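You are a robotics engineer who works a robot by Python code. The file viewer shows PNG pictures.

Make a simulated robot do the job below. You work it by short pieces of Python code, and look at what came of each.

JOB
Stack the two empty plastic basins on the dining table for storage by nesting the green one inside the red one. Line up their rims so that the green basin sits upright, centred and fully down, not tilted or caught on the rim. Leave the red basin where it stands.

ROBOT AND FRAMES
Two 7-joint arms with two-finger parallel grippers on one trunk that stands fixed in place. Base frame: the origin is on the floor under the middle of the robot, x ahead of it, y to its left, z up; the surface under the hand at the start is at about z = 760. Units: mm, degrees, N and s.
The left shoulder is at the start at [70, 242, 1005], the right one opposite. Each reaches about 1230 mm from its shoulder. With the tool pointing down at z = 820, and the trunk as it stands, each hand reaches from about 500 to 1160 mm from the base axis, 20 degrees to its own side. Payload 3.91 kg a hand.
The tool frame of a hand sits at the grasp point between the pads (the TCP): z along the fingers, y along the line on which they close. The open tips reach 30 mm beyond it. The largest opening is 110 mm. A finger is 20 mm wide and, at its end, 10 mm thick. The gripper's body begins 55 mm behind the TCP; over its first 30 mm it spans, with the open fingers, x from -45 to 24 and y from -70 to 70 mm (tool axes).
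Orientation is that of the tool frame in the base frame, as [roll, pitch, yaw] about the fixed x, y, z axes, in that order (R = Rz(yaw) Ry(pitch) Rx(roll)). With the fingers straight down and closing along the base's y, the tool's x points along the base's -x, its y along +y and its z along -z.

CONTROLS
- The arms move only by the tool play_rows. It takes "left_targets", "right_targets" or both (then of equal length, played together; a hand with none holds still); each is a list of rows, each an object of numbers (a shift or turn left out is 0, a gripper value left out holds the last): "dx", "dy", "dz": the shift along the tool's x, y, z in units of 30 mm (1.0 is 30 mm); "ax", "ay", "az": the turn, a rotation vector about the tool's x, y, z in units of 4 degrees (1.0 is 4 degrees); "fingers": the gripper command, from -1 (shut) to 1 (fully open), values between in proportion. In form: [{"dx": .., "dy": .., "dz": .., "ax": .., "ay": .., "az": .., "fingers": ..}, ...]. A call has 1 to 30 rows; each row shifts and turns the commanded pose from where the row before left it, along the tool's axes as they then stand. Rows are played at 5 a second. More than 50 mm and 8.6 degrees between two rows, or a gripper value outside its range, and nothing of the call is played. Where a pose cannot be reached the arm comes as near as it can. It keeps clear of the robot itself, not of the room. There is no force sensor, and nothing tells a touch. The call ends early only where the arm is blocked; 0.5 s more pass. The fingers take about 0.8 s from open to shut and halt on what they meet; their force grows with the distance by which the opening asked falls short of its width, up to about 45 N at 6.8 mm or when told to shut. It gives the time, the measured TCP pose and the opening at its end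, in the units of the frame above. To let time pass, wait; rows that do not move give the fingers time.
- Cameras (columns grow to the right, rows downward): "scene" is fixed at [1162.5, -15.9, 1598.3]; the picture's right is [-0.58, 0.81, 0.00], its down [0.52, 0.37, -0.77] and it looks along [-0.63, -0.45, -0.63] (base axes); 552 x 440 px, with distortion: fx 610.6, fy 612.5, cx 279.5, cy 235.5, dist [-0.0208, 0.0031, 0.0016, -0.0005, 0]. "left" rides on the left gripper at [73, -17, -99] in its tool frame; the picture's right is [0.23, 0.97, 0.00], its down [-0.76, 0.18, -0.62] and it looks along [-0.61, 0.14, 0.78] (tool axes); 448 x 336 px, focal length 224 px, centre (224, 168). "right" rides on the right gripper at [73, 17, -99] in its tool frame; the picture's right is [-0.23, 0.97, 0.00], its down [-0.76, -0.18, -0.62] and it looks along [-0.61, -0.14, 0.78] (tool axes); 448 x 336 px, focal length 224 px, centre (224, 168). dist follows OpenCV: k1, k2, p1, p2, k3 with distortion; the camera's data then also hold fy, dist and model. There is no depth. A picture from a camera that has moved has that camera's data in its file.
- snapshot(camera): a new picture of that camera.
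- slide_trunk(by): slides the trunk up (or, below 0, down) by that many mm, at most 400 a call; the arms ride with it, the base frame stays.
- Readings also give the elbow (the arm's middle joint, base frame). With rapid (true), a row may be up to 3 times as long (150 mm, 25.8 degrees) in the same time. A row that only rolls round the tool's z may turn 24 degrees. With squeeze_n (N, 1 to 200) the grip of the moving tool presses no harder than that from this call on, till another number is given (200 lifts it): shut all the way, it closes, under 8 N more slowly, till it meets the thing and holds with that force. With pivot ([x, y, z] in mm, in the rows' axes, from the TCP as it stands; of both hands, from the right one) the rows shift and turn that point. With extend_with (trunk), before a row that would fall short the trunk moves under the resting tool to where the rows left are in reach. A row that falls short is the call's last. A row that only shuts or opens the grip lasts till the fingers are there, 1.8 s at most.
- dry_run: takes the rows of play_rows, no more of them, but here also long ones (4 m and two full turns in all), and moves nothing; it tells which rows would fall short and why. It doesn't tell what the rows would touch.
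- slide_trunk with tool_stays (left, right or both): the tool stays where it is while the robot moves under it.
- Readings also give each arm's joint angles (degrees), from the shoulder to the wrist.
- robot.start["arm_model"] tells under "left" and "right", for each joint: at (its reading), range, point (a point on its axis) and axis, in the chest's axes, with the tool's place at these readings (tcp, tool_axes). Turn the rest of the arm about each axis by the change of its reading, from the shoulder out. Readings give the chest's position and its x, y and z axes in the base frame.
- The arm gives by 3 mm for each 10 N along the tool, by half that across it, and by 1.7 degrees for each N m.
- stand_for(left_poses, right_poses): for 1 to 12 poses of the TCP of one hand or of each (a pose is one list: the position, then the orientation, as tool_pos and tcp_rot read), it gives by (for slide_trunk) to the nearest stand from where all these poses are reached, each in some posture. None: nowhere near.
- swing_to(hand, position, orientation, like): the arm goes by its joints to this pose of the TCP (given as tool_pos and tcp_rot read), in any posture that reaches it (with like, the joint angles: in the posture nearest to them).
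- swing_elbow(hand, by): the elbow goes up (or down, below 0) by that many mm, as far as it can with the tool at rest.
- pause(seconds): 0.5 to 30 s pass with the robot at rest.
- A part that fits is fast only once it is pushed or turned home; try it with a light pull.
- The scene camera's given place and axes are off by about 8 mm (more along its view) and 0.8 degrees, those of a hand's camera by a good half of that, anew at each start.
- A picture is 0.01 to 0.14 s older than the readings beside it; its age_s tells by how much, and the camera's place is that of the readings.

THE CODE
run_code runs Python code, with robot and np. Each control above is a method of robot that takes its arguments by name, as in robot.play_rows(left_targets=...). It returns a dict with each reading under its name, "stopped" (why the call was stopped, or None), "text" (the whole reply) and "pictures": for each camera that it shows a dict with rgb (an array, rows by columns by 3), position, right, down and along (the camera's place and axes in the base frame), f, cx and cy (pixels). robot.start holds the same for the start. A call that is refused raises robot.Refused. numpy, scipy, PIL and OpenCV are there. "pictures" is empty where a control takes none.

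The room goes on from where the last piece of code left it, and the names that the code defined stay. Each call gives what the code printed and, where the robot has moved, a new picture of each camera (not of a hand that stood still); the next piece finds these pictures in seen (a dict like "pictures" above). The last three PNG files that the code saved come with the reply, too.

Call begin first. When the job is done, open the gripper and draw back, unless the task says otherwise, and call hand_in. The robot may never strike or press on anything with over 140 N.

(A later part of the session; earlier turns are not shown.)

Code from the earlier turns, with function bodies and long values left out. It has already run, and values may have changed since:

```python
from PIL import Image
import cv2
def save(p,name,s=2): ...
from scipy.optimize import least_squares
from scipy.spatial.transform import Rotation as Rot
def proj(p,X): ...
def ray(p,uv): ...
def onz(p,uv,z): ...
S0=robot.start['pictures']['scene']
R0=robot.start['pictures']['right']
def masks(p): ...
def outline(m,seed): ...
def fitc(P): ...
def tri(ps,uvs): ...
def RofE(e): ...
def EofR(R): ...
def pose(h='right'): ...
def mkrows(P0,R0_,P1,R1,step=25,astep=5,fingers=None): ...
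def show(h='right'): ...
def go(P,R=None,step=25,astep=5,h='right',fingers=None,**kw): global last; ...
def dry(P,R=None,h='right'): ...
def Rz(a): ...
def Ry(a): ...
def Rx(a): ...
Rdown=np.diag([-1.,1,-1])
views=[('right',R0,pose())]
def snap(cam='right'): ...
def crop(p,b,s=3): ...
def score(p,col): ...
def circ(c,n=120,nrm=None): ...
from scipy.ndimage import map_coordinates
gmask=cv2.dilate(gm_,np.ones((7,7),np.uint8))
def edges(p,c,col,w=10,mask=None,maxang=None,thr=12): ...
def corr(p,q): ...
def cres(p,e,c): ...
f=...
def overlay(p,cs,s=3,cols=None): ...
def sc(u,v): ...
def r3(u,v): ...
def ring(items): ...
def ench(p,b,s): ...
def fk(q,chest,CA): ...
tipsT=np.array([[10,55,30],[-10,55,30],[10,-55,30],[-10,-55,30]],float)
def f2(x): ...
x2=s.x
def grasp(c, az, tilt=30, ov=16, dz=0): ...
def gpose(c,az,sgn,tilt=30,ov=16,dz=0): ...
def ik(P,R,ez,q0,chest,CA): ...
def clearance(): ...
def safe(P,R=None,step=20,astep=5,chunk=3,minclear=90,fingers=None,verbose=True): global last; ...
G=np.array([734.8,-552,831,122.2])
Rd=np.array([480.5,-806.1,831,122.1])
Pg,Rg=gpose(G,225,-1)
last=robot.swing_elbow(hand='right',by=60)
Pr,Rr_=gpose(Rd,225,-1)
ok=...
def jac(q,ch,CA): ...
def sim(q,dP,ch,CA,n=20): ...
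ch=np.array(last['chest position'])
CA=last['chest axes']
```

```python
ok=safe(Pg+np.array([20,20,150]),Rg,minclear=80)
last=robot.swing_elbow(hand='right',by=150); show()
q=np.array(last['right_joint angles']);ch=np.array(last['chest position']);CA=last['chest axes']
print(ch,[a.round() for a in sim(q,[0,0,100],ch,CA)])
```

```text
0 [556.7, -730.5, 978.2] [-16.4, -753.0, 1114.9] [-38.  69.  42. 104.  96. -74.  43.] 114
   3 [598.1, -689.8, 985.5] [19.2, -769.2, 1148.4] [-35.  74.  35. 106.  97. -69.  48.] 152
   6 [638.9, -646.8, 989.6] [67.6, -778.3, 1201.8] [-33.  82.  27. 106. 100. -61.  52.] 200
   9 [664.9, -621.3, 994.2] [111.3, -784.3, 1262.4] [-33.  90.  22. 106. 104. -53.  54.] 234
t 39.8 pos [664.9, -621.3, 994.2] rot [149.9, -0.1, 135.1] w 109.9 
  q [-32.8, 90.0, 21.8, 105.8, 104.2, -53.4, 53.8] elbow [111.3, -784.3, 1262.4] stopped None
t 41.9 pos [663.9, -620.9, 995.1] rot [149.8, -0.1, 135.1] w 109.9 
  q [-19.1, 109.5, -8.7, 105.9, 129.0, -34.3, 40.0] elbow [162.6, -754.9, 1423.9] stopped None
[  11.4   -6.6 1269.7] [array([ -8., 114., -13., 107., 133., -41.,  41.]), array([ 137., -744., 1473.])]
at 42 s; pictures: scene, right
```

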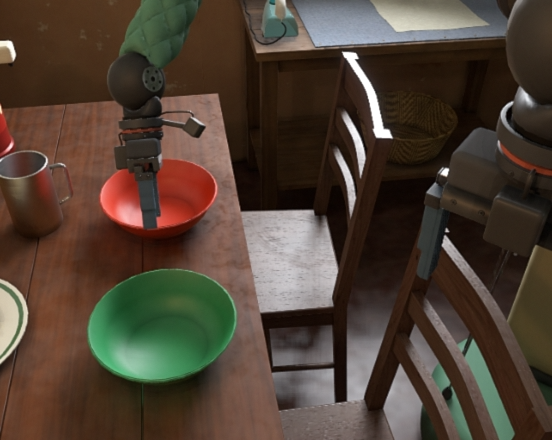

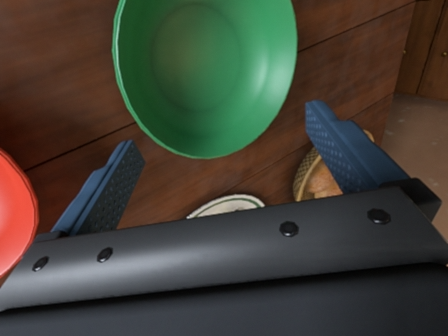

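```python
p=snap()
last=robot.slide_trunk(by=-90,tool_stays='both'); show();print(last['left_elbow'],last['left_tool_pos'],last['chest position'])
q=np.array(last['right_joint angles']);ch=np.array(last['chest position']);CA=last['chest axes']
P=pose()[0]
for tgt in (Pg,Pg+[0,0,100],Pr+[0,0,100],Pr+[0,0,15],Pr+[-40,-40,140]):
    q,e=sim(q,tgt-P,ch,CA,12);P=tgt;print(q.round(),e.round())
```

```text
t 43.9 pos [662.9, -619.6, 994.7] rot [149.8, -0.1, 135.1] w 109.9 
  q [-8.8, 113.7, -13.0, 107.0, 133.3, -39.6, 40.4] elbow [136.8, -739.9, 1385.6] stopped None
[587.6, 363.6, 1278.4] [802.4, -60.6, 1267.8] [10.1, -5.5, 1180.7]
[-22. 105.  -9. 104. 127. -32.  36.] [ 159. -767. 1294.]
[ -8. 111. -18. 106. 132. -37.  37.] [ 134. -753. 1356.]
[ 31. 119. -71.  95. 155. -52.  -6.] [ -37. -734. 1386.]
[ 32. 114. -76.  93. 155. -47. -10.] [ -16. -754. 1342.]
[ 33. 122. -73.  91. 157. -58. -10.] [ -58. -722. 1401.]
at 44 s; pictures: scene
```

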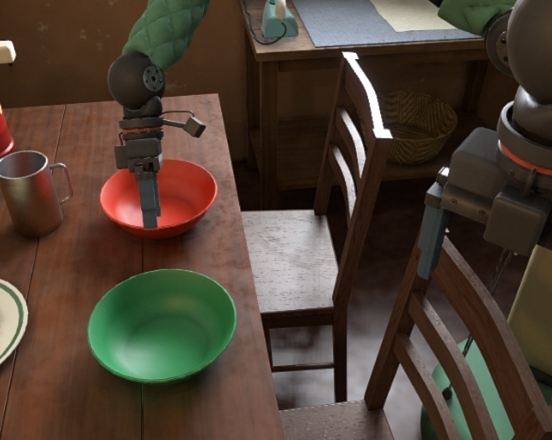

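```python
ok=safe(Pr+np.array([0,0,110]),Rg,step=25,chunk=5,minclear=150)
if ok:
    go(Pr+np.array([0,0,80]),Rg,step=15)
    p=snap();save(p,'r1.png',3);iR=len(views)-1
    ok=safe(Pg+np.array([0,0,110]),Rg,step=25,chunk=5,minclear=150)
if ok:
    go(Pg+np.array([0,0,80]),Rg,step=15)
    p=snap();save(p,'r2.png',3);iG=len(views)-1
```

```text
0 [579.0, -709.1, 980.9] [57.5, -744.8, 1381.6] [ 12. 114. -37. 106. 139. -42.  27.] 233
   5 [491.2, -793.9, 970.9] [-9.0, -738.7, 1382.7] [ 26. 117. -57. 103. 145. -47.  13.] 237
   10 [407.8, -882.2, 955.7] [-56.9, -735.2, 1364.3] [ 37. 118. -71.  96. 148. -53.   1.] 237
   15 [392.8, -897.1, 951.8] [-69.5, -736.4, 1352.9] [ 42. 118. -74.  95. 146. -55.   0.] 235
t 49.8 pos [392.8, -897.1, 951.8] rot [149.8, 0.3, 135.0] w 109.9 
  q [41.6, 118.0, -73.9, 94.7, 145.9, -55.2, 0.5] elbow [-69.5, -736.4, 1352.9] stopped None
t 50.6 pos [390.5, -894.8, 924.5] rot [150.1, -0.3, 135.0] w 109.9 
  q [41.7, 116.7, -76.1, 94.5, 145.8, -53.6, -0.4] elbow [-64.6, -742.2, 1339.9] stopped None
   0 [475.0, -812.9, 934.9] [-29.5, -749.6, 1332.4] [ 37. 114. -66. 102. 138. -49.  14.] 225
   5 [562.5, -728.5, 943.0] [23.4, -767.0, 1301.7] [ 31. 107. -52. 105. 127. -48.  32.] 210
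   10 [643.7, -645.1, 952.4] [83.7, -784.4, 1217.8] [ 29.  95. -39. 107. 110. -54.  51.] 169
t 55.8 pos [643.7, -645.1, 952.4] rot [150.2, 0.3, 134.9] w 109.9 
  q [28.8, 95.4, -38.7, 106.6, 109.9, -54.3, 50.9] elbow [83.7, -784.4, 1217.8] stopped None
t 57.4 pos [645.8, -642.5, 924.0] rot [149.7, 0.0, 135.0] w 109.9 
  q [27.6, 94.4, -40.0, 106.2, 109.3, -51.8, 50.1] elbow [84.6, -786.6, 1206.7] stopped None
at 57 s; pictures: scene, right, r1.png, r2.png
```

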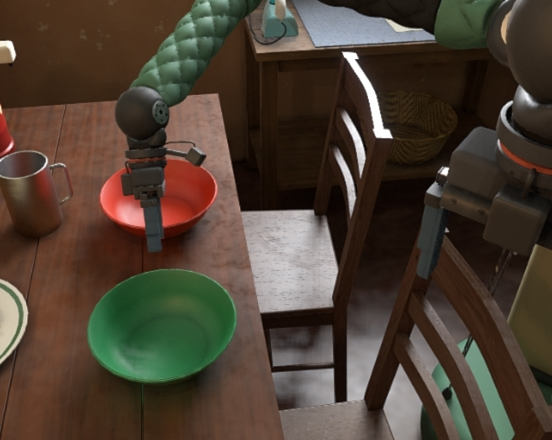

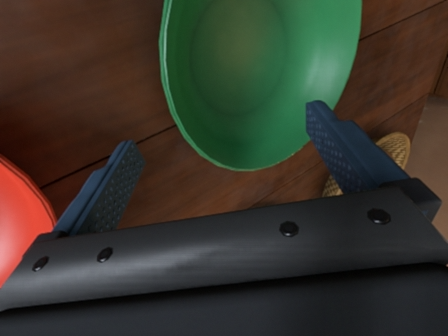

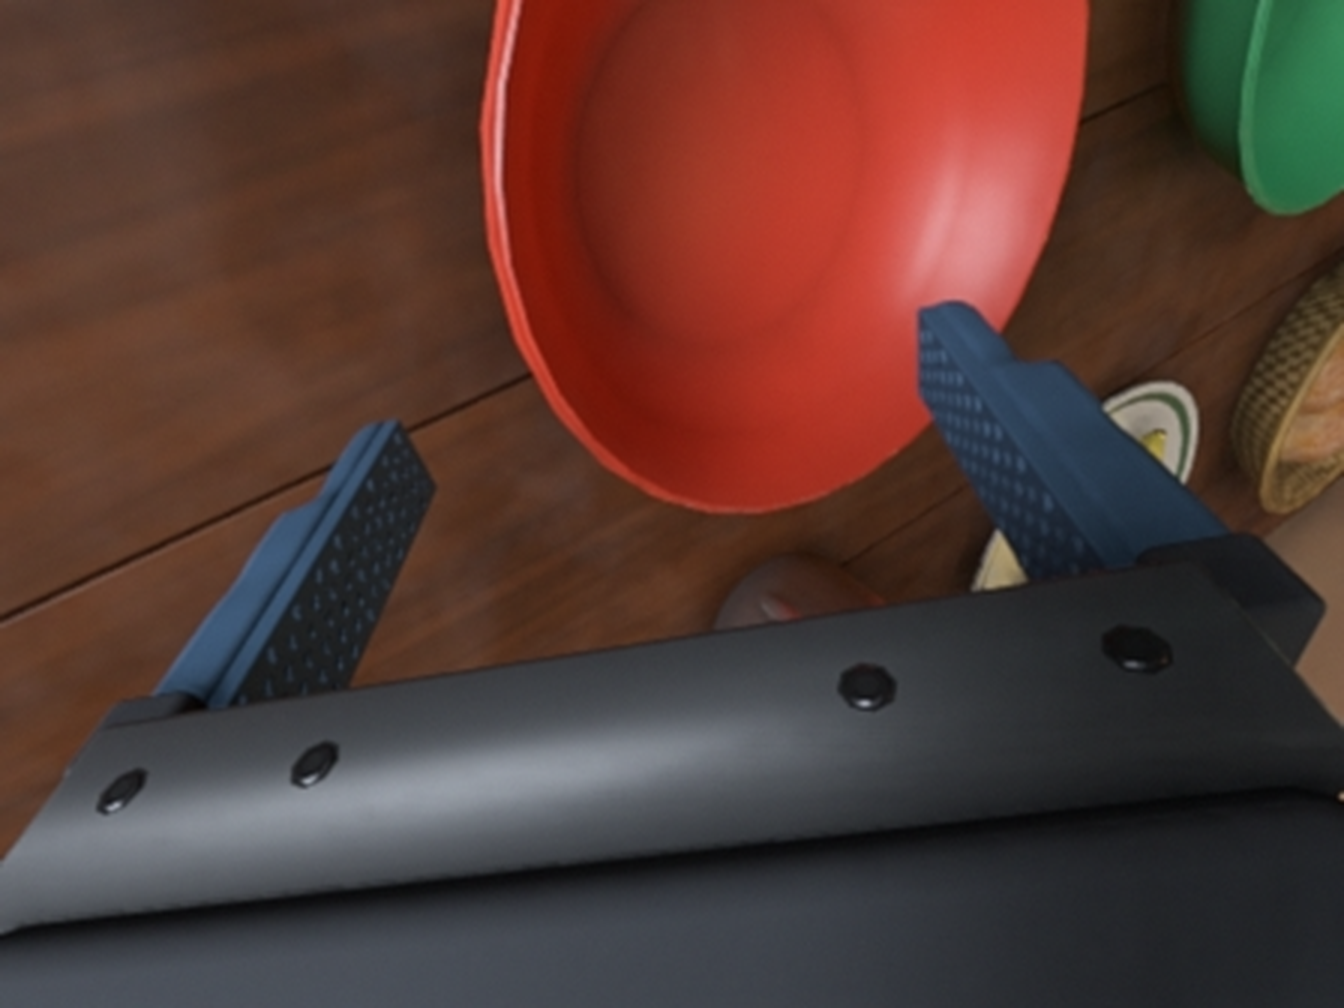

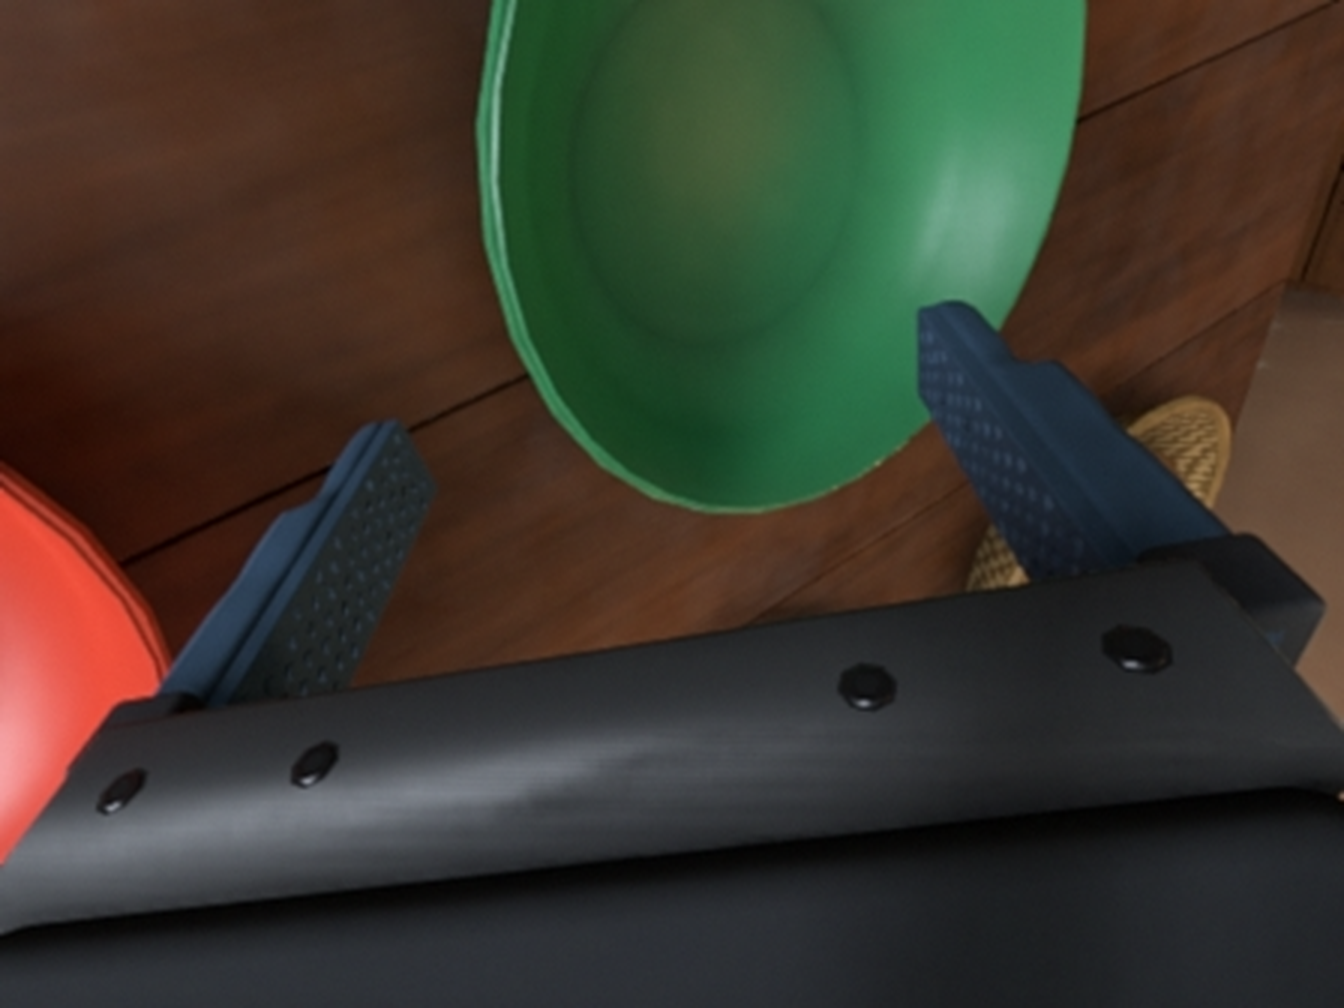

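```python
last=robot.swing_elbow(hand='right',by=150); show()
x=x2.copy()
for it in range(2):
    G,Rd,qc,qs=x[:4],x[4:8],x[8:14],x[14:20]
    obs=[]
    for i,(n,p,ps) in enumerate(views):
        for col,c in (('g',G),('r',Rd)):
            e=edges(corr(p,qc),c,col,5 if it==0 else 3,gmask,maxang=12)
            if len(e)>12: obs.append((i,p,col,e))
    for col,c in (('g',G),('r',Rd)):
        obs.append((-1,S0,col,edges(corr(S0,qs),c,col,4,None,thr=8)))
    xa=least_squares(f,x,loss='soft_l1',f_scale=0.7).x
    s=least_squares(f2,x,loss='soft_l1',f_scale=0.7);x=s.x
    print('no tips',xa[:4].round(1),xa[4:8].round(1),xa[8:14].round(2))
    print('tips   ',x[:4].round(1),x[4:8].round(1),x[8:14].round(2),x[14:].round(2),s.fun[-8:].round(1))
G,Rd,qc,qs=x[:4],x[4:8],x[8:14],x[14:20]
for i,p,col,e in obs:
    pc=corr(p,qc if i>=0 else qs);c=G if col=='g' else Rd
    r=cres(pc,e,c); print(i,col,len(e),r.mean().round(2),r.std().round(2),fitc(onz(pc,e,c[2]))[0])
p=corr(views[iR][1],qc)
im=overlay(p,[circ(G,120),circ([G[0],G[1],G[2]-35,102],120),circ([G[0],G[1],760,72],120)],8)[0:700,3000:]
Image.fromarray((255*(im/255.)**0.6).astype(np.uint8)).resize((1168,1400)).save('r1.png')
```

```text
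t 60.1 pos [645.7, -640.9, 922.5] rot [149.7, 0.0, 135.0] w 109.9 
  q [-11.2, 110.5, -16.4, 106.2, 132.2, -35.5, 36.3] elbow [137.2, -750.1, 1351.6] stopped None
no tips [ 735.2 -551.3  830.6  121.9] [ 481.5 -806.5  830.2  122.4] [3.73 1.91 0.49 0.01 0.3  0.07]
tips    [ 735.1 -551.2  830.3  121.7] [ 481.6 -806.4  829.5  122.3] [ 3.47  1.37  1.22 -0.02  0.34  0.07] [  0.18  13.52 -11.09  -1.33   0.39  -0.09] [-1.1 -0.6 -0.9  0.4  1.5 -2.1  2.6 -0.2]
no tips [ 735.1 -551.4  830.7  121.8] [ 481.6 -806.6  830.1  122.4] [3.77 2.22 0.57 0.06 0.28 0.09]
tips    [ 735.1 -551.3  830.3  121.7] [ 481.7 -806.4  829.5  122.4] [3.51 1.57 1.27 0.02 0.33 0.08] [  0.17  13.24 -11.07  -1.35   0.38  -0.1 ] [-1.1 -0.8 -0.9  0.2  1.5 -2.2  2.5 -0.4]
0 g 75 0.38 0.27 [ 736.4 -551.3  122.3]
0 r 70 0.14 0.87 [ 483.9 -807.9  121.7]
1 g 56 0.03 0.44 [ 734.3 -551.4  121.7]
1 r 80 0.12 0.69 [ 481.1 -805.6  122.4]
2 r 100 0.07 0.54 [ 481.7 -806.5  122.5]
3 g 84 -0.08 0.41 [ 735.  -551.8  121.6]
3 r 17 1.02 0.56 [ 487.  -816.6  114. ]
4 g 64 0.08 0.49 [ 734.1 -551.4  121.4]
5 g 33 -0.09 0.68 [ 734.8 -550.   121.9]
5 r 29 0.53 0.7 [ 481.2 -805.   122.7]
6 g 87 0.04 0.64 [ 735.1 -553.1  121.9]
6 r 25 -0.48 1.01 [ 481.9 -810.   123.3]
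7 g 66 -0.18 0.5 [ 735.7 -550.9  121.5]
7 r 19 -0.28 0.59 [ 486.7 -806.1  121. ]
8 g 69 0.08 0.24 [ 735.1 -551.1  121.9]
9 g 31 0.18 0.14 [ 735.1 -551.3  122.1]
9 r 53 -0.26 0.83 [ 483.2 -807.2  121.3]
10 g 81 -0.04 0.33 [ 735.  -550.6  121.9]
11 r 54 -0.15 0.89 [ 479.9 -804.2  123.7]
12 g 53 -0.22 0.58 [ 734.1 -549.7  122.4]
-1 g 79 0.16 0.29 [ 735.2 -551.1  122.1]
-1 r 72 -0.39 0.83 [ 480.4 -808.2  120.8]
at 60 s; pictures: scene, r1.png
```

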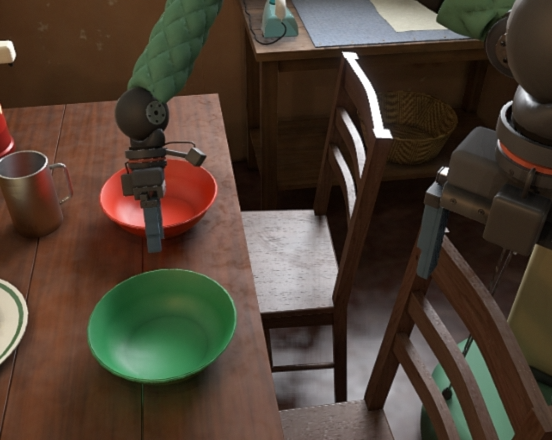

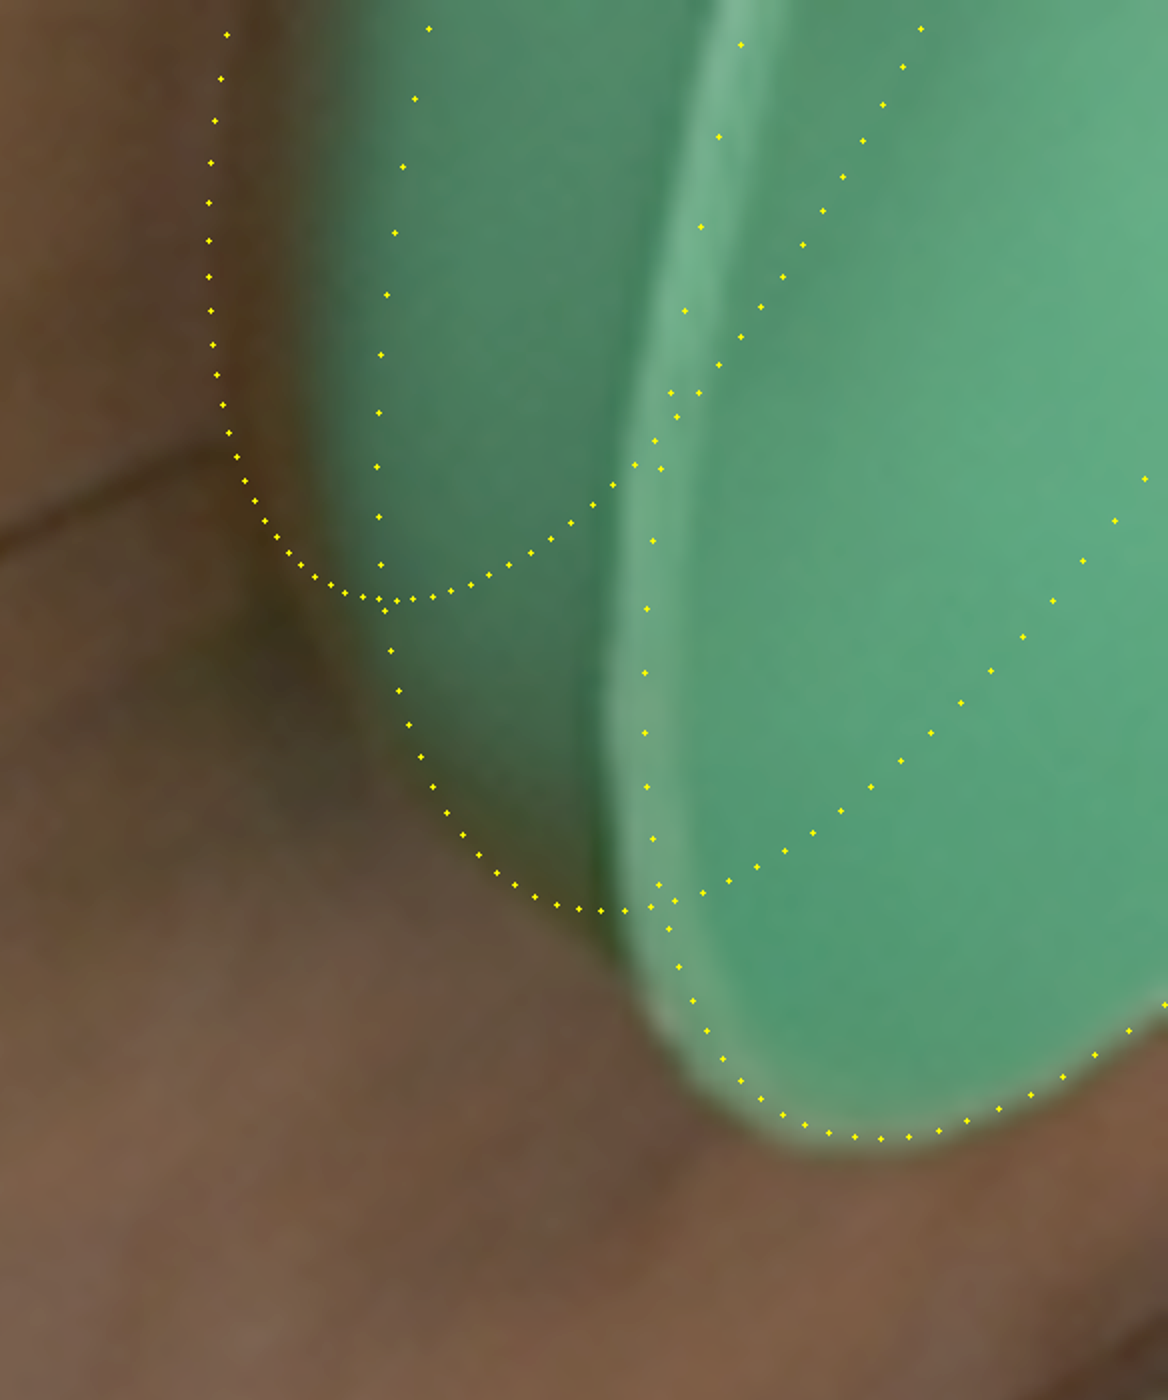

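```python
G=np.array([735.1,-551.3,830.3,121.9]);Rd=np.array([481.2,-805.8,830.3,122.0])
Pg,Rg=gpose(G,225,-1,tilt=30,ov=17)
print(Pg)
go(Pg-Rg[:,2]*60,Rg,step=12,fingers=-0.3)
go(Pg-Rg[:,2]*28,Rg,step=8)
p=snap();pc=corr(p,qc);P,R=pose();w=last['right_grip_width']/2
Image.fromarray(overlay(pc,[circ(G,240),P+(tipsT*[1,w/55,1])@R.T],3)).save('r1.png')
print(clearance())
```

```text
[ 645.72170286 -640.67829714  841.55833025]
t 61.3 pos [625.5, -663.5, 893.9] rot [150.0, -0.3, 135.0] w 38.0 
  q [-8.1, 108.7, -21.8, 105.5, 132.0, -35.2, 33.2] elbow [127.3, -756.0, 1336.3] stopped None
t 62.8 pos [635.7, -649.8, 864.0] rot [150.3, 0.1, 134.9] w 38.0 
  q [-15.6, 107.2, -15.6, 105.0, 128.8, -33.1, 35.7] elbow [144.6, -761.7, 1315.0] stopped None
206.7439140124792
at 63 s; pictures: scene, right, r1.png
```

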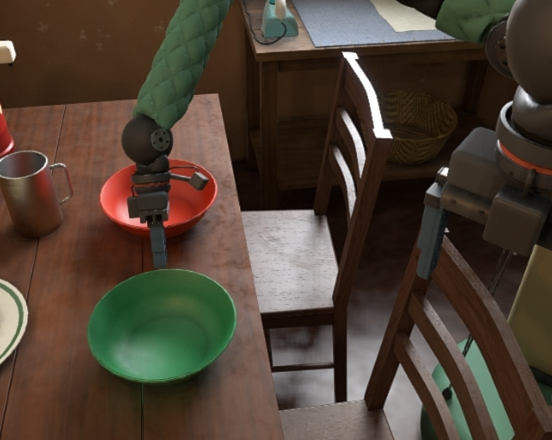

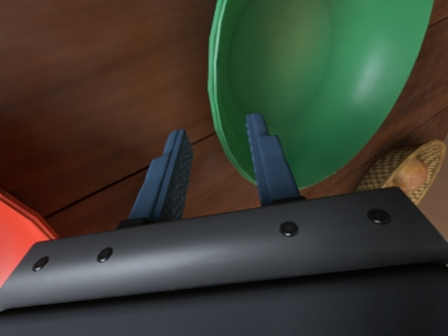

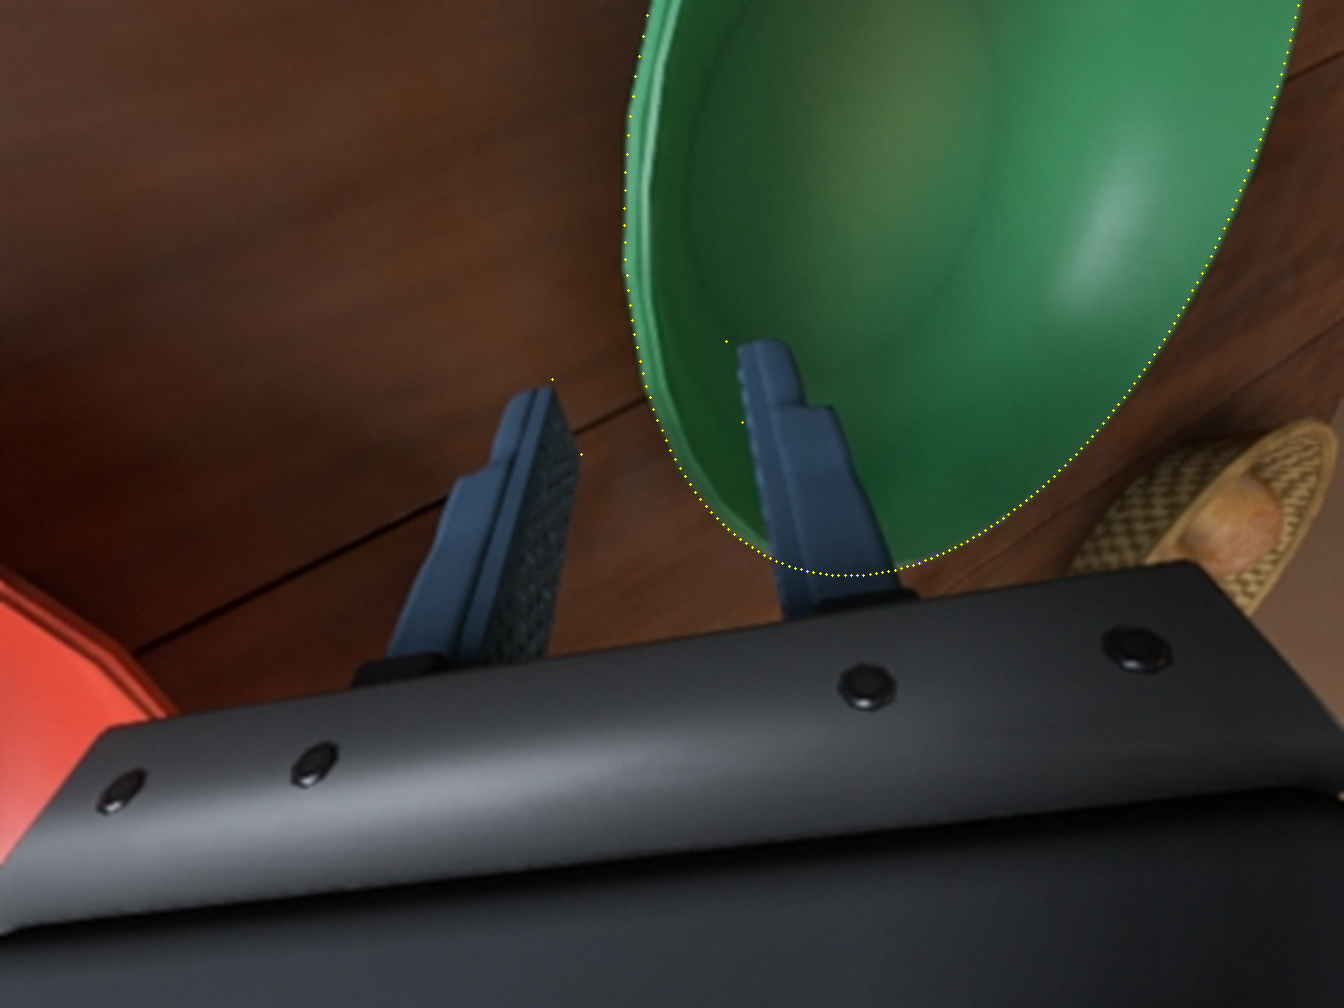

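```python
go(Pg,Rg,step=6)
go(Pg,Rg,step=6)
p0=snap()
rows=[{'fingers':f} for f in (-0.5,-0.65,-0.75,-0.82)]
last=robot.play_rows(right_targets=rows);show()
last=robot.play_rows(right_targets=[{'fingers':-1},{},{}]);show()
p=snap();pc=corr(p,qc);P,R=pose();w=last['right_grip_width']/2
Image.fromarray(overlay(corr(p0,qc),[circ(G,240)],3)).save('r1.png')
Image.fromarray(overlay(pc,[circ(G,240),P+(tipsT*[1,w/55,1])@R.T],3)).save('r2.png')
```

```text
t 64.4 pos [645.1, -640.6, 843.5] rot [149.8, 0.1, 134.9] w 38.0 
  q [-22.4, 105.7, -9.5, 104.2, 126.9, -31.8, 36.9] elbow [156.4, -766.0, 1295.5] stopped None
t 65.1 pos [645.7, -640.6, 841.8] rot [149.8, 0.1, 135.3] w 38.0 
  q [-23.1, 105.3, -8.6, 103.9, 126.8, -32.4, 36.4] elbow [158.6, -767.2, 1293.4] stopped None
t 67.0 pos [645.9, -640.8, 841.3] rot [149.8, 0.0, 135.3] w 10.4 
  q [-23.6, 105.8, -8.6, 103.8, 127.9, -32.0, 35.8] elbow [158.9, -766.4, 1294.3] stopped None
t 68.0 pos [646.0, -640.7, 841.5] rot [150.0, -0.1, 135.3] w 2.0 
  q [-23.7, 106.0, -8.5, 103.8, 127.9, -32.1, 35.9] elbow [163.7, -763.1, 1297.4] stopped None
at 68 s; pictures: scene, right, r1.png, r2.png
```

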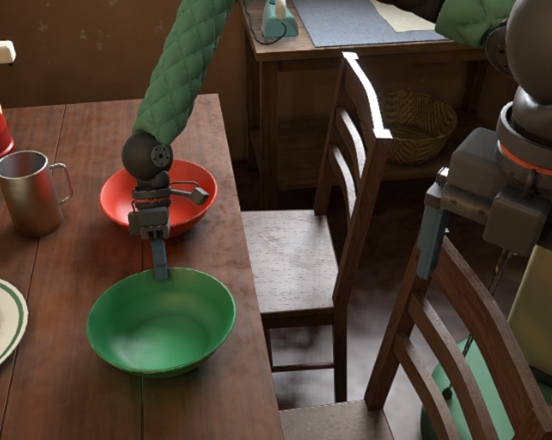

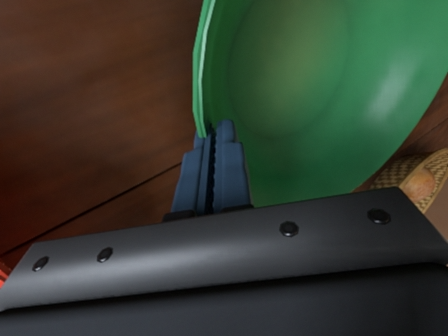

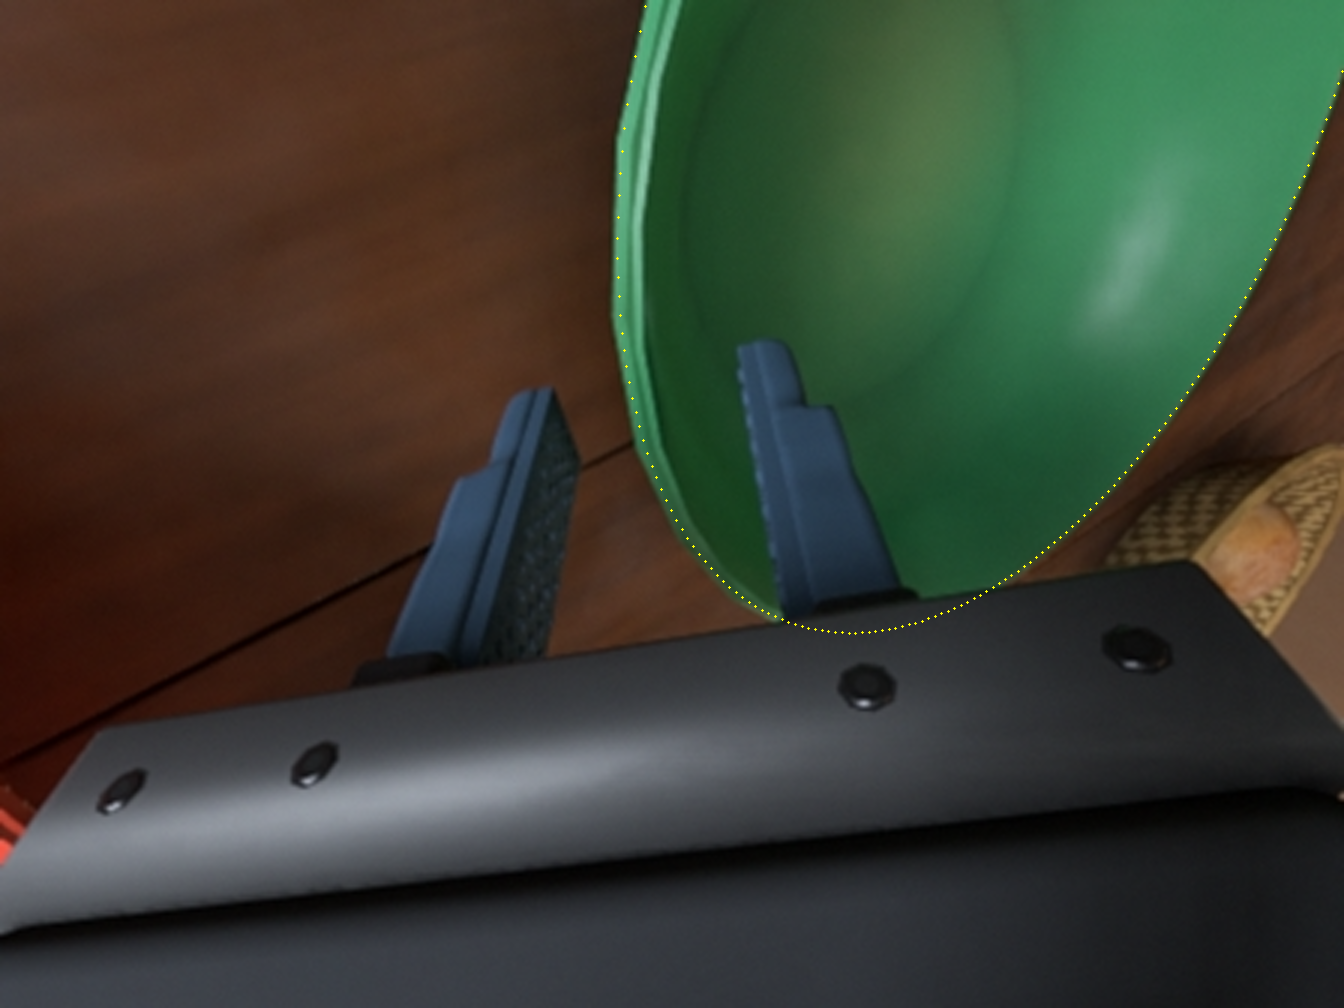

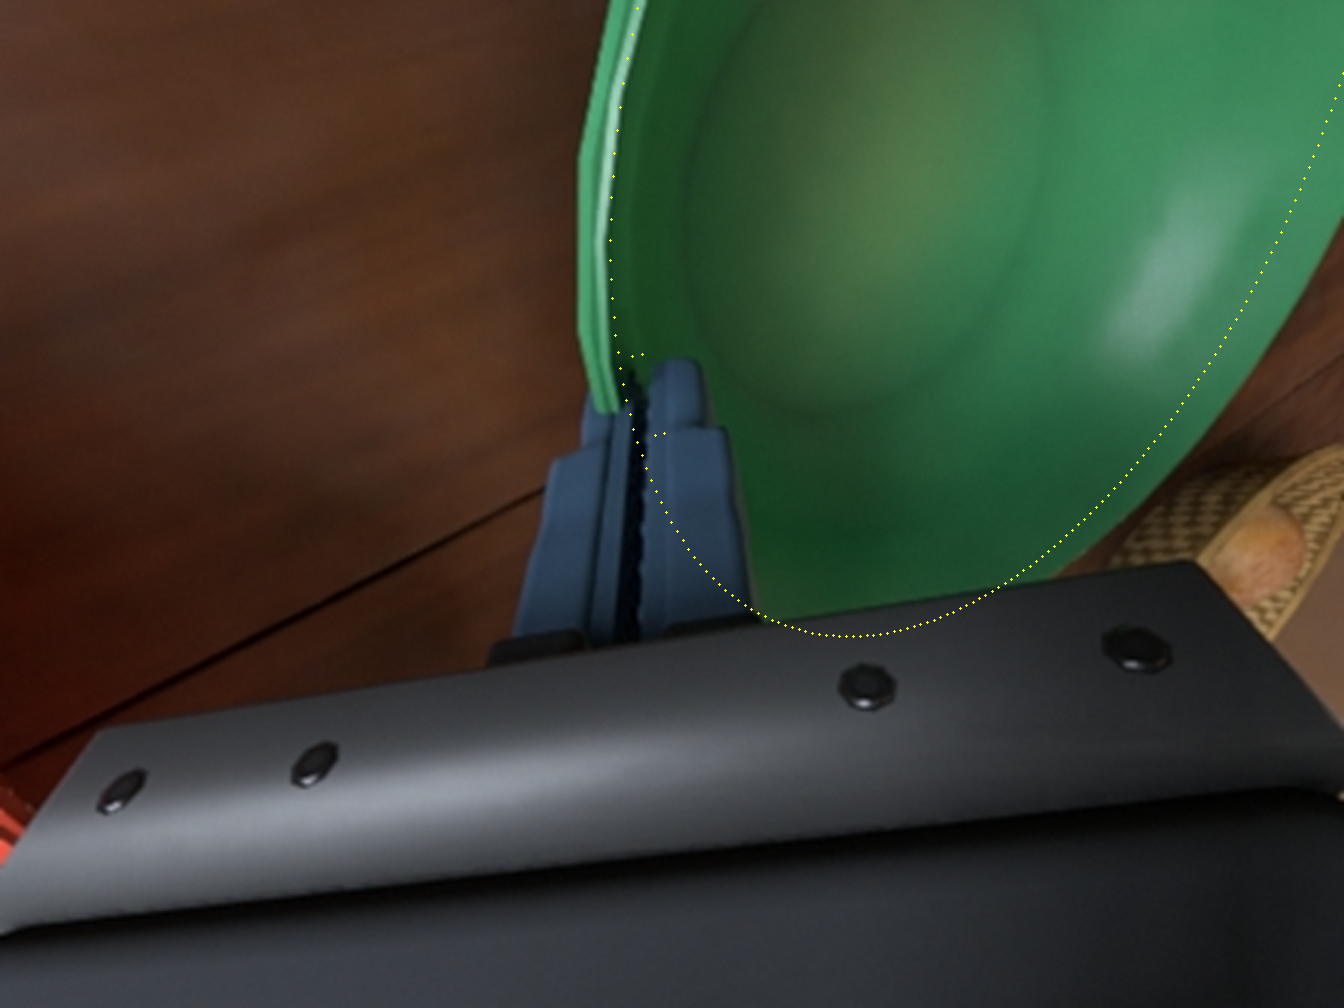

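```python
def nrm(t): 
    n=np.array([np.tan(np.radians(t[0])),np.tan(np.radians(t[1])),1.]);return n/np.linalg.norm(n)
def circ3(c,rad=121.9,n=160):
    N=nrm(c[3:5]);a=np.cross([0,1,0],N);a/=np.linalg.norm(a);b=np.cross(N,a)
    t=np.linspace(0,2*np.pi,n,endpoint=False)
    return c[:3]+rad*(np.cos(t)[:,None]*a+np.sin(t)[:,None]*b)
def edges3(p,c,col,w,mask=None,maxang=15,thr=10):
    X=circ3(c);N=nrm(c[3:5]); uv=proj(p,X); cen=proj(p,c[:3])[0]
    tg=np.roll(uv,-1,0)-np.roll(uv,1,0); n=np.stack([tg[:,1],-tg[:,0]],1); n/=np.linalg.norm(n,axis=1,keepdims=True)
    n*=np.sign(((uv-cen)*n).sum(1))[:,None]
    sc_=score(p,col); out=[]; s=np.arange(-w,w+.01,.25); H,W=sc_.shape
    for x,u,nn in zip(X,uv,n):
        d=p['position']-x; rad=(x-c[:3])/121.9
        if d@p['along']>-10 or np.degrees(np.arctan2(d@rad,d@N))>maxang: continue
        pts=u+s[:,None]*nn
        if pts.min()<1 or pts[:,0].max()>W-2 or pts[:,1].max()>H-2: continue
        if mask is not None and mask[pts[:,1].astype(int),pts[:,0].astype(int)].any(): continue
        v=map_coordinates(sc_,[pts[:,1],pts[:,0]],order=1)
        g=v[:-6]-v[6:]; i=np.argmax(g)
        if g[i]<thr: continue
        lo_,hi_=max(0,i-4),min(len(g),i+5); ww=np.clip(g[lo_:hi_]-0.5*g[i],0,None)
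        out.append(u+((s[3:-3][lo_:hi_]*ww).sum()/ww.sum())*nn)
    return np.array(out).reshape(-1,2)
def cres3(p,e,c,rad=121.9):
    N=nrm(c[3:5]);d=ray(p,e);X=p['position']+d*(((c[:3]-p['position'])@N)/(d@N))[:,None]
    v=X-c[:3];r=np.linalg.norm(v,axis=1);Y=c[:3]+v/r[:,None]*rad
    return np.sign(r-rad)*np.linalg.norm(proj(p,Y)-e,axis=1)
cm=np.zeros((336,448),np.uint8)
cv2.fillPoly(cm,[np.round(np.array([[0,860],[100,725],[480,640],[570,380],[650,350],[710,350],[770,610],[1190,550],[1344,740],[1344,1008],[0,1008]])/3).astype(np.int32)],1)
cmask=cv2.dilate(cm,np.ones((5,5),np.uint8))
def fit3(pics,c0,ws=(14,6,3),maxang=15):
    c=np.array(c0,float)
    for w in ws:
        es=[(p,edges3(p,c,'g',w,m,maxang)) for p,m in pics]
        s=least_squares(lambda c:np.concatenate([cres3(p,e,c) for p,e in es if len(e)]),c,loss='soft_l1',f_scale=0.7);c=s.x
    print('fit',c.round(1),[len(e) for p,e in es],np.std(s.fun).round(2));return c
def both():
    ph=corr(robot.snapshot(camera='right')['pictures']['right'],qc);ps=corr(robot.snapshot(camera='scene')['pictures']['scene'],qs);return ph,ps
ph,ps=both()
c=fit3([(ph,cmask),(ps,None)],[733,-553,842,-3,-3])
go(pose()[0]+[0,0,35],Rg,step=6)
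ph,ps=both()
c1=fit3([(ph,cmask),(ps,None)],c+[0,0,35,0,0])
Image.fromarray(overlay(ph,[circ3(c1)],3)).save('r1.png')
Image.fromarray(overlay(ps,[circ3(c1,n=60)],4)[500:1650,250:1100]).save('s.png')
```

```text
fit [ 732.2 -553.9  838.1   -2.5   -2.5] [26, 97] 0.17
t 69.9 pos [644.0, -641.5, 877.8] rot [150.0, 0.1, 134.7] w 2.0 
  q [-16.7, 107.8, -13.5, 105.5, 128.6, -33.1, 37.4] elbow [148.1, -761.0, 1322.0] stopped None
fit [ 730.8 -553.7  873.7   -2.8   -2.4] [26, 96] 0.23
at 70 s; pictures: scene, right, r1.png, s.png
```

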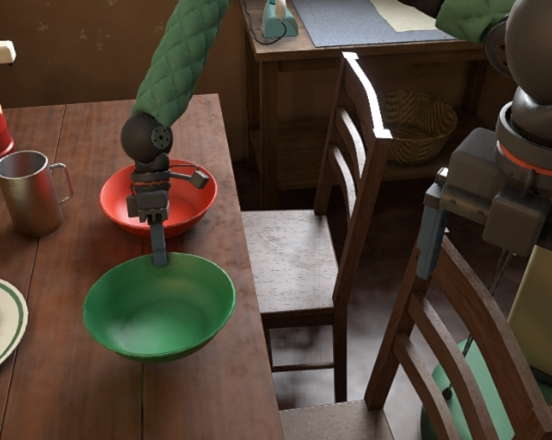

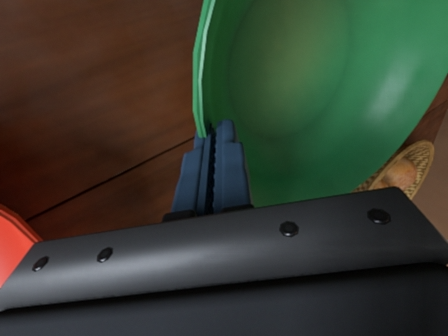

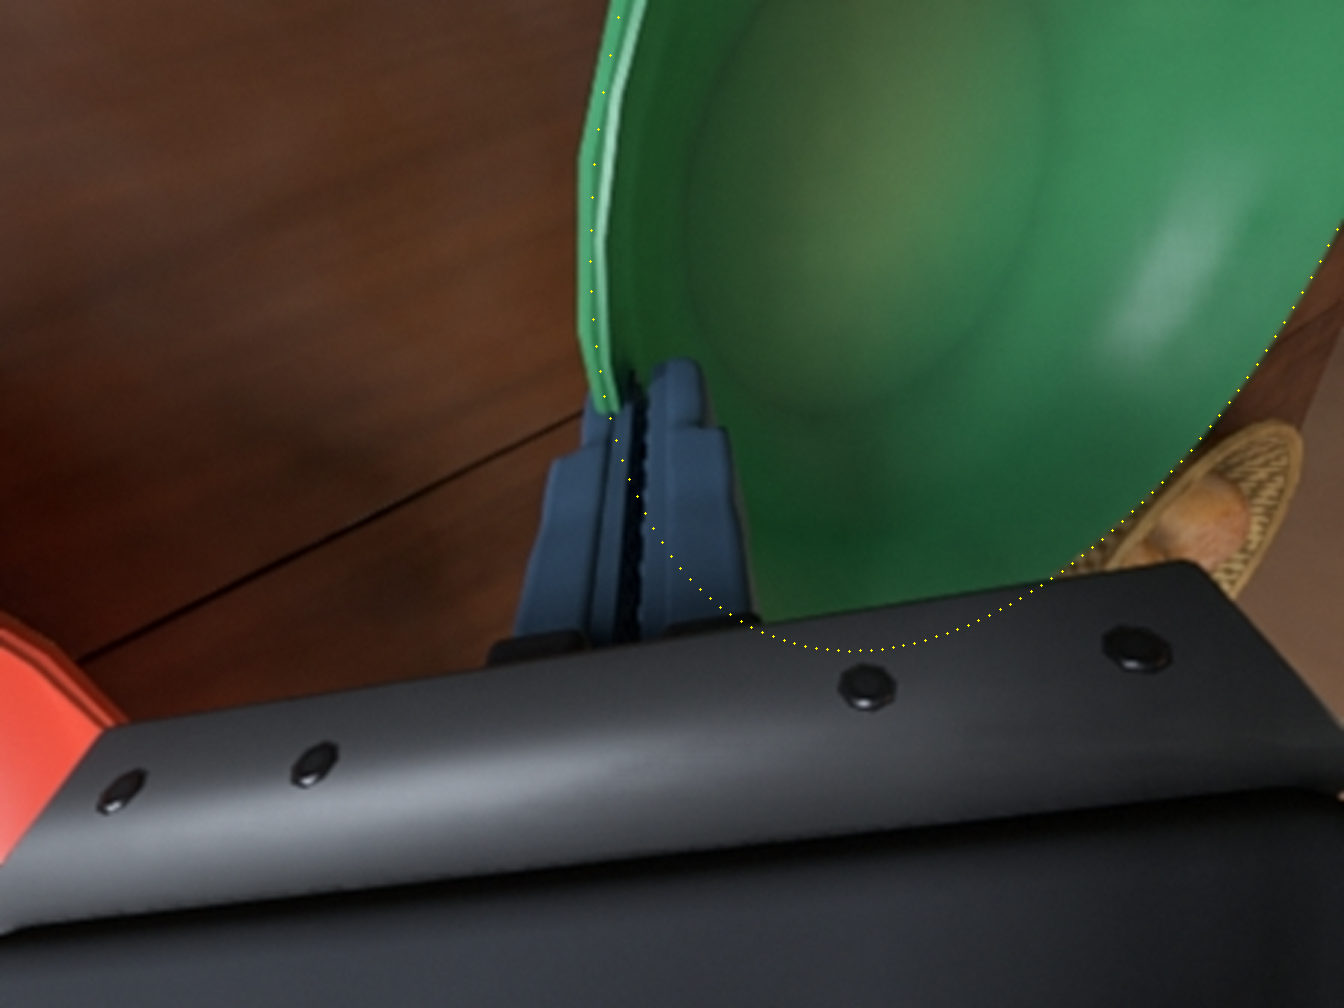

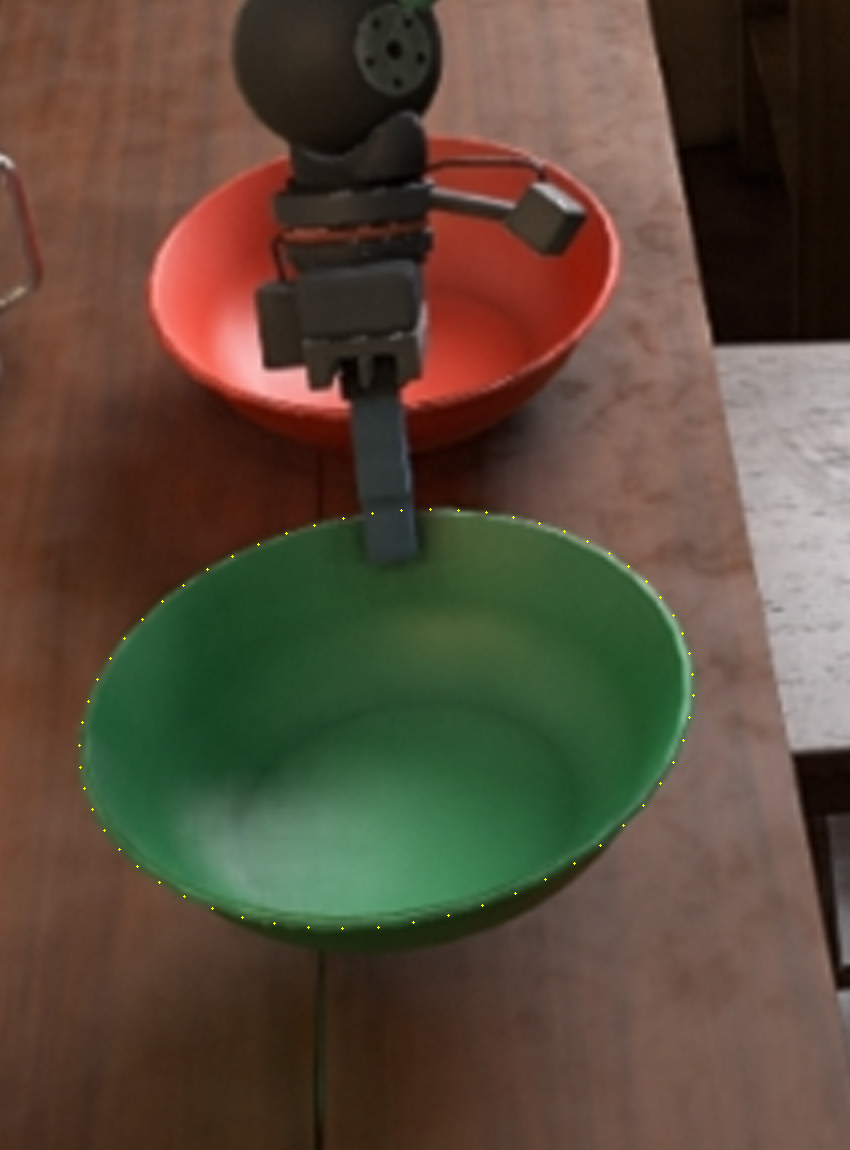

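```python
hx,err=tri([corr(S0,qs),corr(R0,qc)],[np.array(r3(190,495)),np.array(r3(88,462))])
print('handle',hx.round(),err,'dist from carry line',abs((hx[:2]-Rd[:2])@np.array([.7071,-.7071])).round())
P,R=pose()
cT=R.T@(c1[:3]-P);nT=R.T@nrm(c1[3:5])
ax=np.cross(R@nT,[0,0,1]);Rl=Rot.from_rotvec(ax/np.linalg.norm(ax)*np.arcsin(np.linalg.norm(ax))).as_matrix()@R
print(cT.round(1),nT.round(3),EofR(Rl).round(1))
def forC(C):return np.array(C,float)-Rl@cT
ok=safe(forC([G[0],G[1],940]),Rl,step=12,chunk=10,minclear=150)
q=np.array(last['right_joint angles']);ch=np.array(last['chest position']);CA=last['chest axes']
print([a.round() for a in sim(q,np.r_[Rd[:2]-G[:2],0],ch,CA)])
ph,ps=both();P,R=pose()
c2=fit3([(ph,cmask),(ps,None)],np.r_[P+R@cT,0,0],ws=(6,3))
```

```text
handle [ 581. -967.  887.] [array([0.3, 0.4]), array([-0.5,  0.3])] dist from carry line 184.0
[  1.4 104.9  65.3] [ 0.004  0.443 -0.896] [153.7  -0.2 134.7]
   0 [648.9, -637.0, 950.4] [147.2, -738.8, 1377.9] [-12. 114. -14. 106. 131. -39.  40.] 227
t 71.6 pos [648.9, -637.0, 950.4] rot [153.7, -0.3, 135.1] w 2.0 
  q [-11.8, 114.0, -14.3, 106.5, 131.0, -38.8, 40.2] elbow [147.2, -738.8, 1377.9] stopped None
[array([ 29., 120., -68.,  96., 150., -52.,  -2.]), array([ -33., -728., 1396.])]
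fit [ 7.350e+02 -5.496e+02  9.411e+02 -1.000e-01 -4.000e-01] [26, 99] 0.26
at 72 s; pictures: scene, right
```

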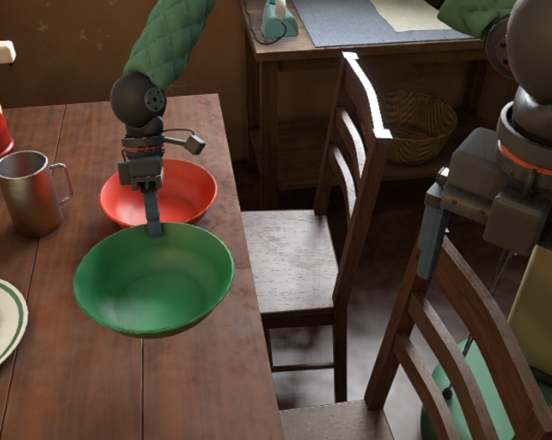

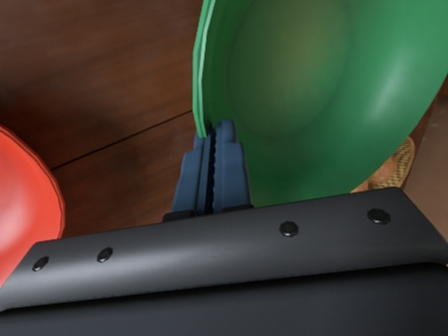

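```python
ok=safe(forC([Rd[0],Rd[1],940]),Rl,step=18,chunk=7,minclear=150)
if ok:
    go(forC([Rd[0],Rd[1],880]),Rl,step=10)
    ph,ps=both();P,R=pose()
    print('pred',(P+R@cT).round(1),(R@nT).round(3))
    c2=fit3([(ph,cmask),(ps,None)],np.r_[P+R@cT,0,0],ws=(6,3))
    Image.fromarray(overlay(ph,[circ3(c2),circ(Rd,200)],3)).save('r1.png')
    Image.fromarray(overlay(ps,[circ3(c2,n=60),circ(Rd,60)],6)[600:1550,500:1400]).save('s.png')
```

```text
0 [564.8, -723.4, 952.7] [71.0, -741.9, 1388.3] [  8. 115. -38. 106. 137. -42.  27.] 233
   7 [479.3, -808.3, 953.2] [6.9, -733.4, 1397.3] [ 21. 118. -56. 103. 144. -46.  12.] 238
   14 [395.0, -894.0, 954.0] [-54.0, -736.9, 1375.0] [ 36. 119. -70.  96. 144. -54.   3.] 241
t 77.4 pos [395.0, -894.0, 954.0] rot [153.8, -0.2, 134.7] w 2.0 
  q [35.8, 118.8, -70.3, 95.9, 144.3, -53.6, 3.0] elbow [-54.0, -736.9, 1375.0] stopped None
t 79.9 pos [395.7, -892.1, 890.8] rot [153.7, -0.5, 134.8] w 2.0 
  q [36.3, 115.1, -74.6, 94.9, 143.8, -49.5, 1.1] elbow [-39.5, -749.1, 1346.5] stopped None
pred [ 481.9 -804.4  878.7] [ 0.004 -0.003  1.   ]
fit [ 4.781e+02 -8.097e+02  8.779e+02 -2.000e-01 -7.000e-01] [25, 91] 0.29
at 80 s; pictures: scene, right, r1.png, s.png
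```

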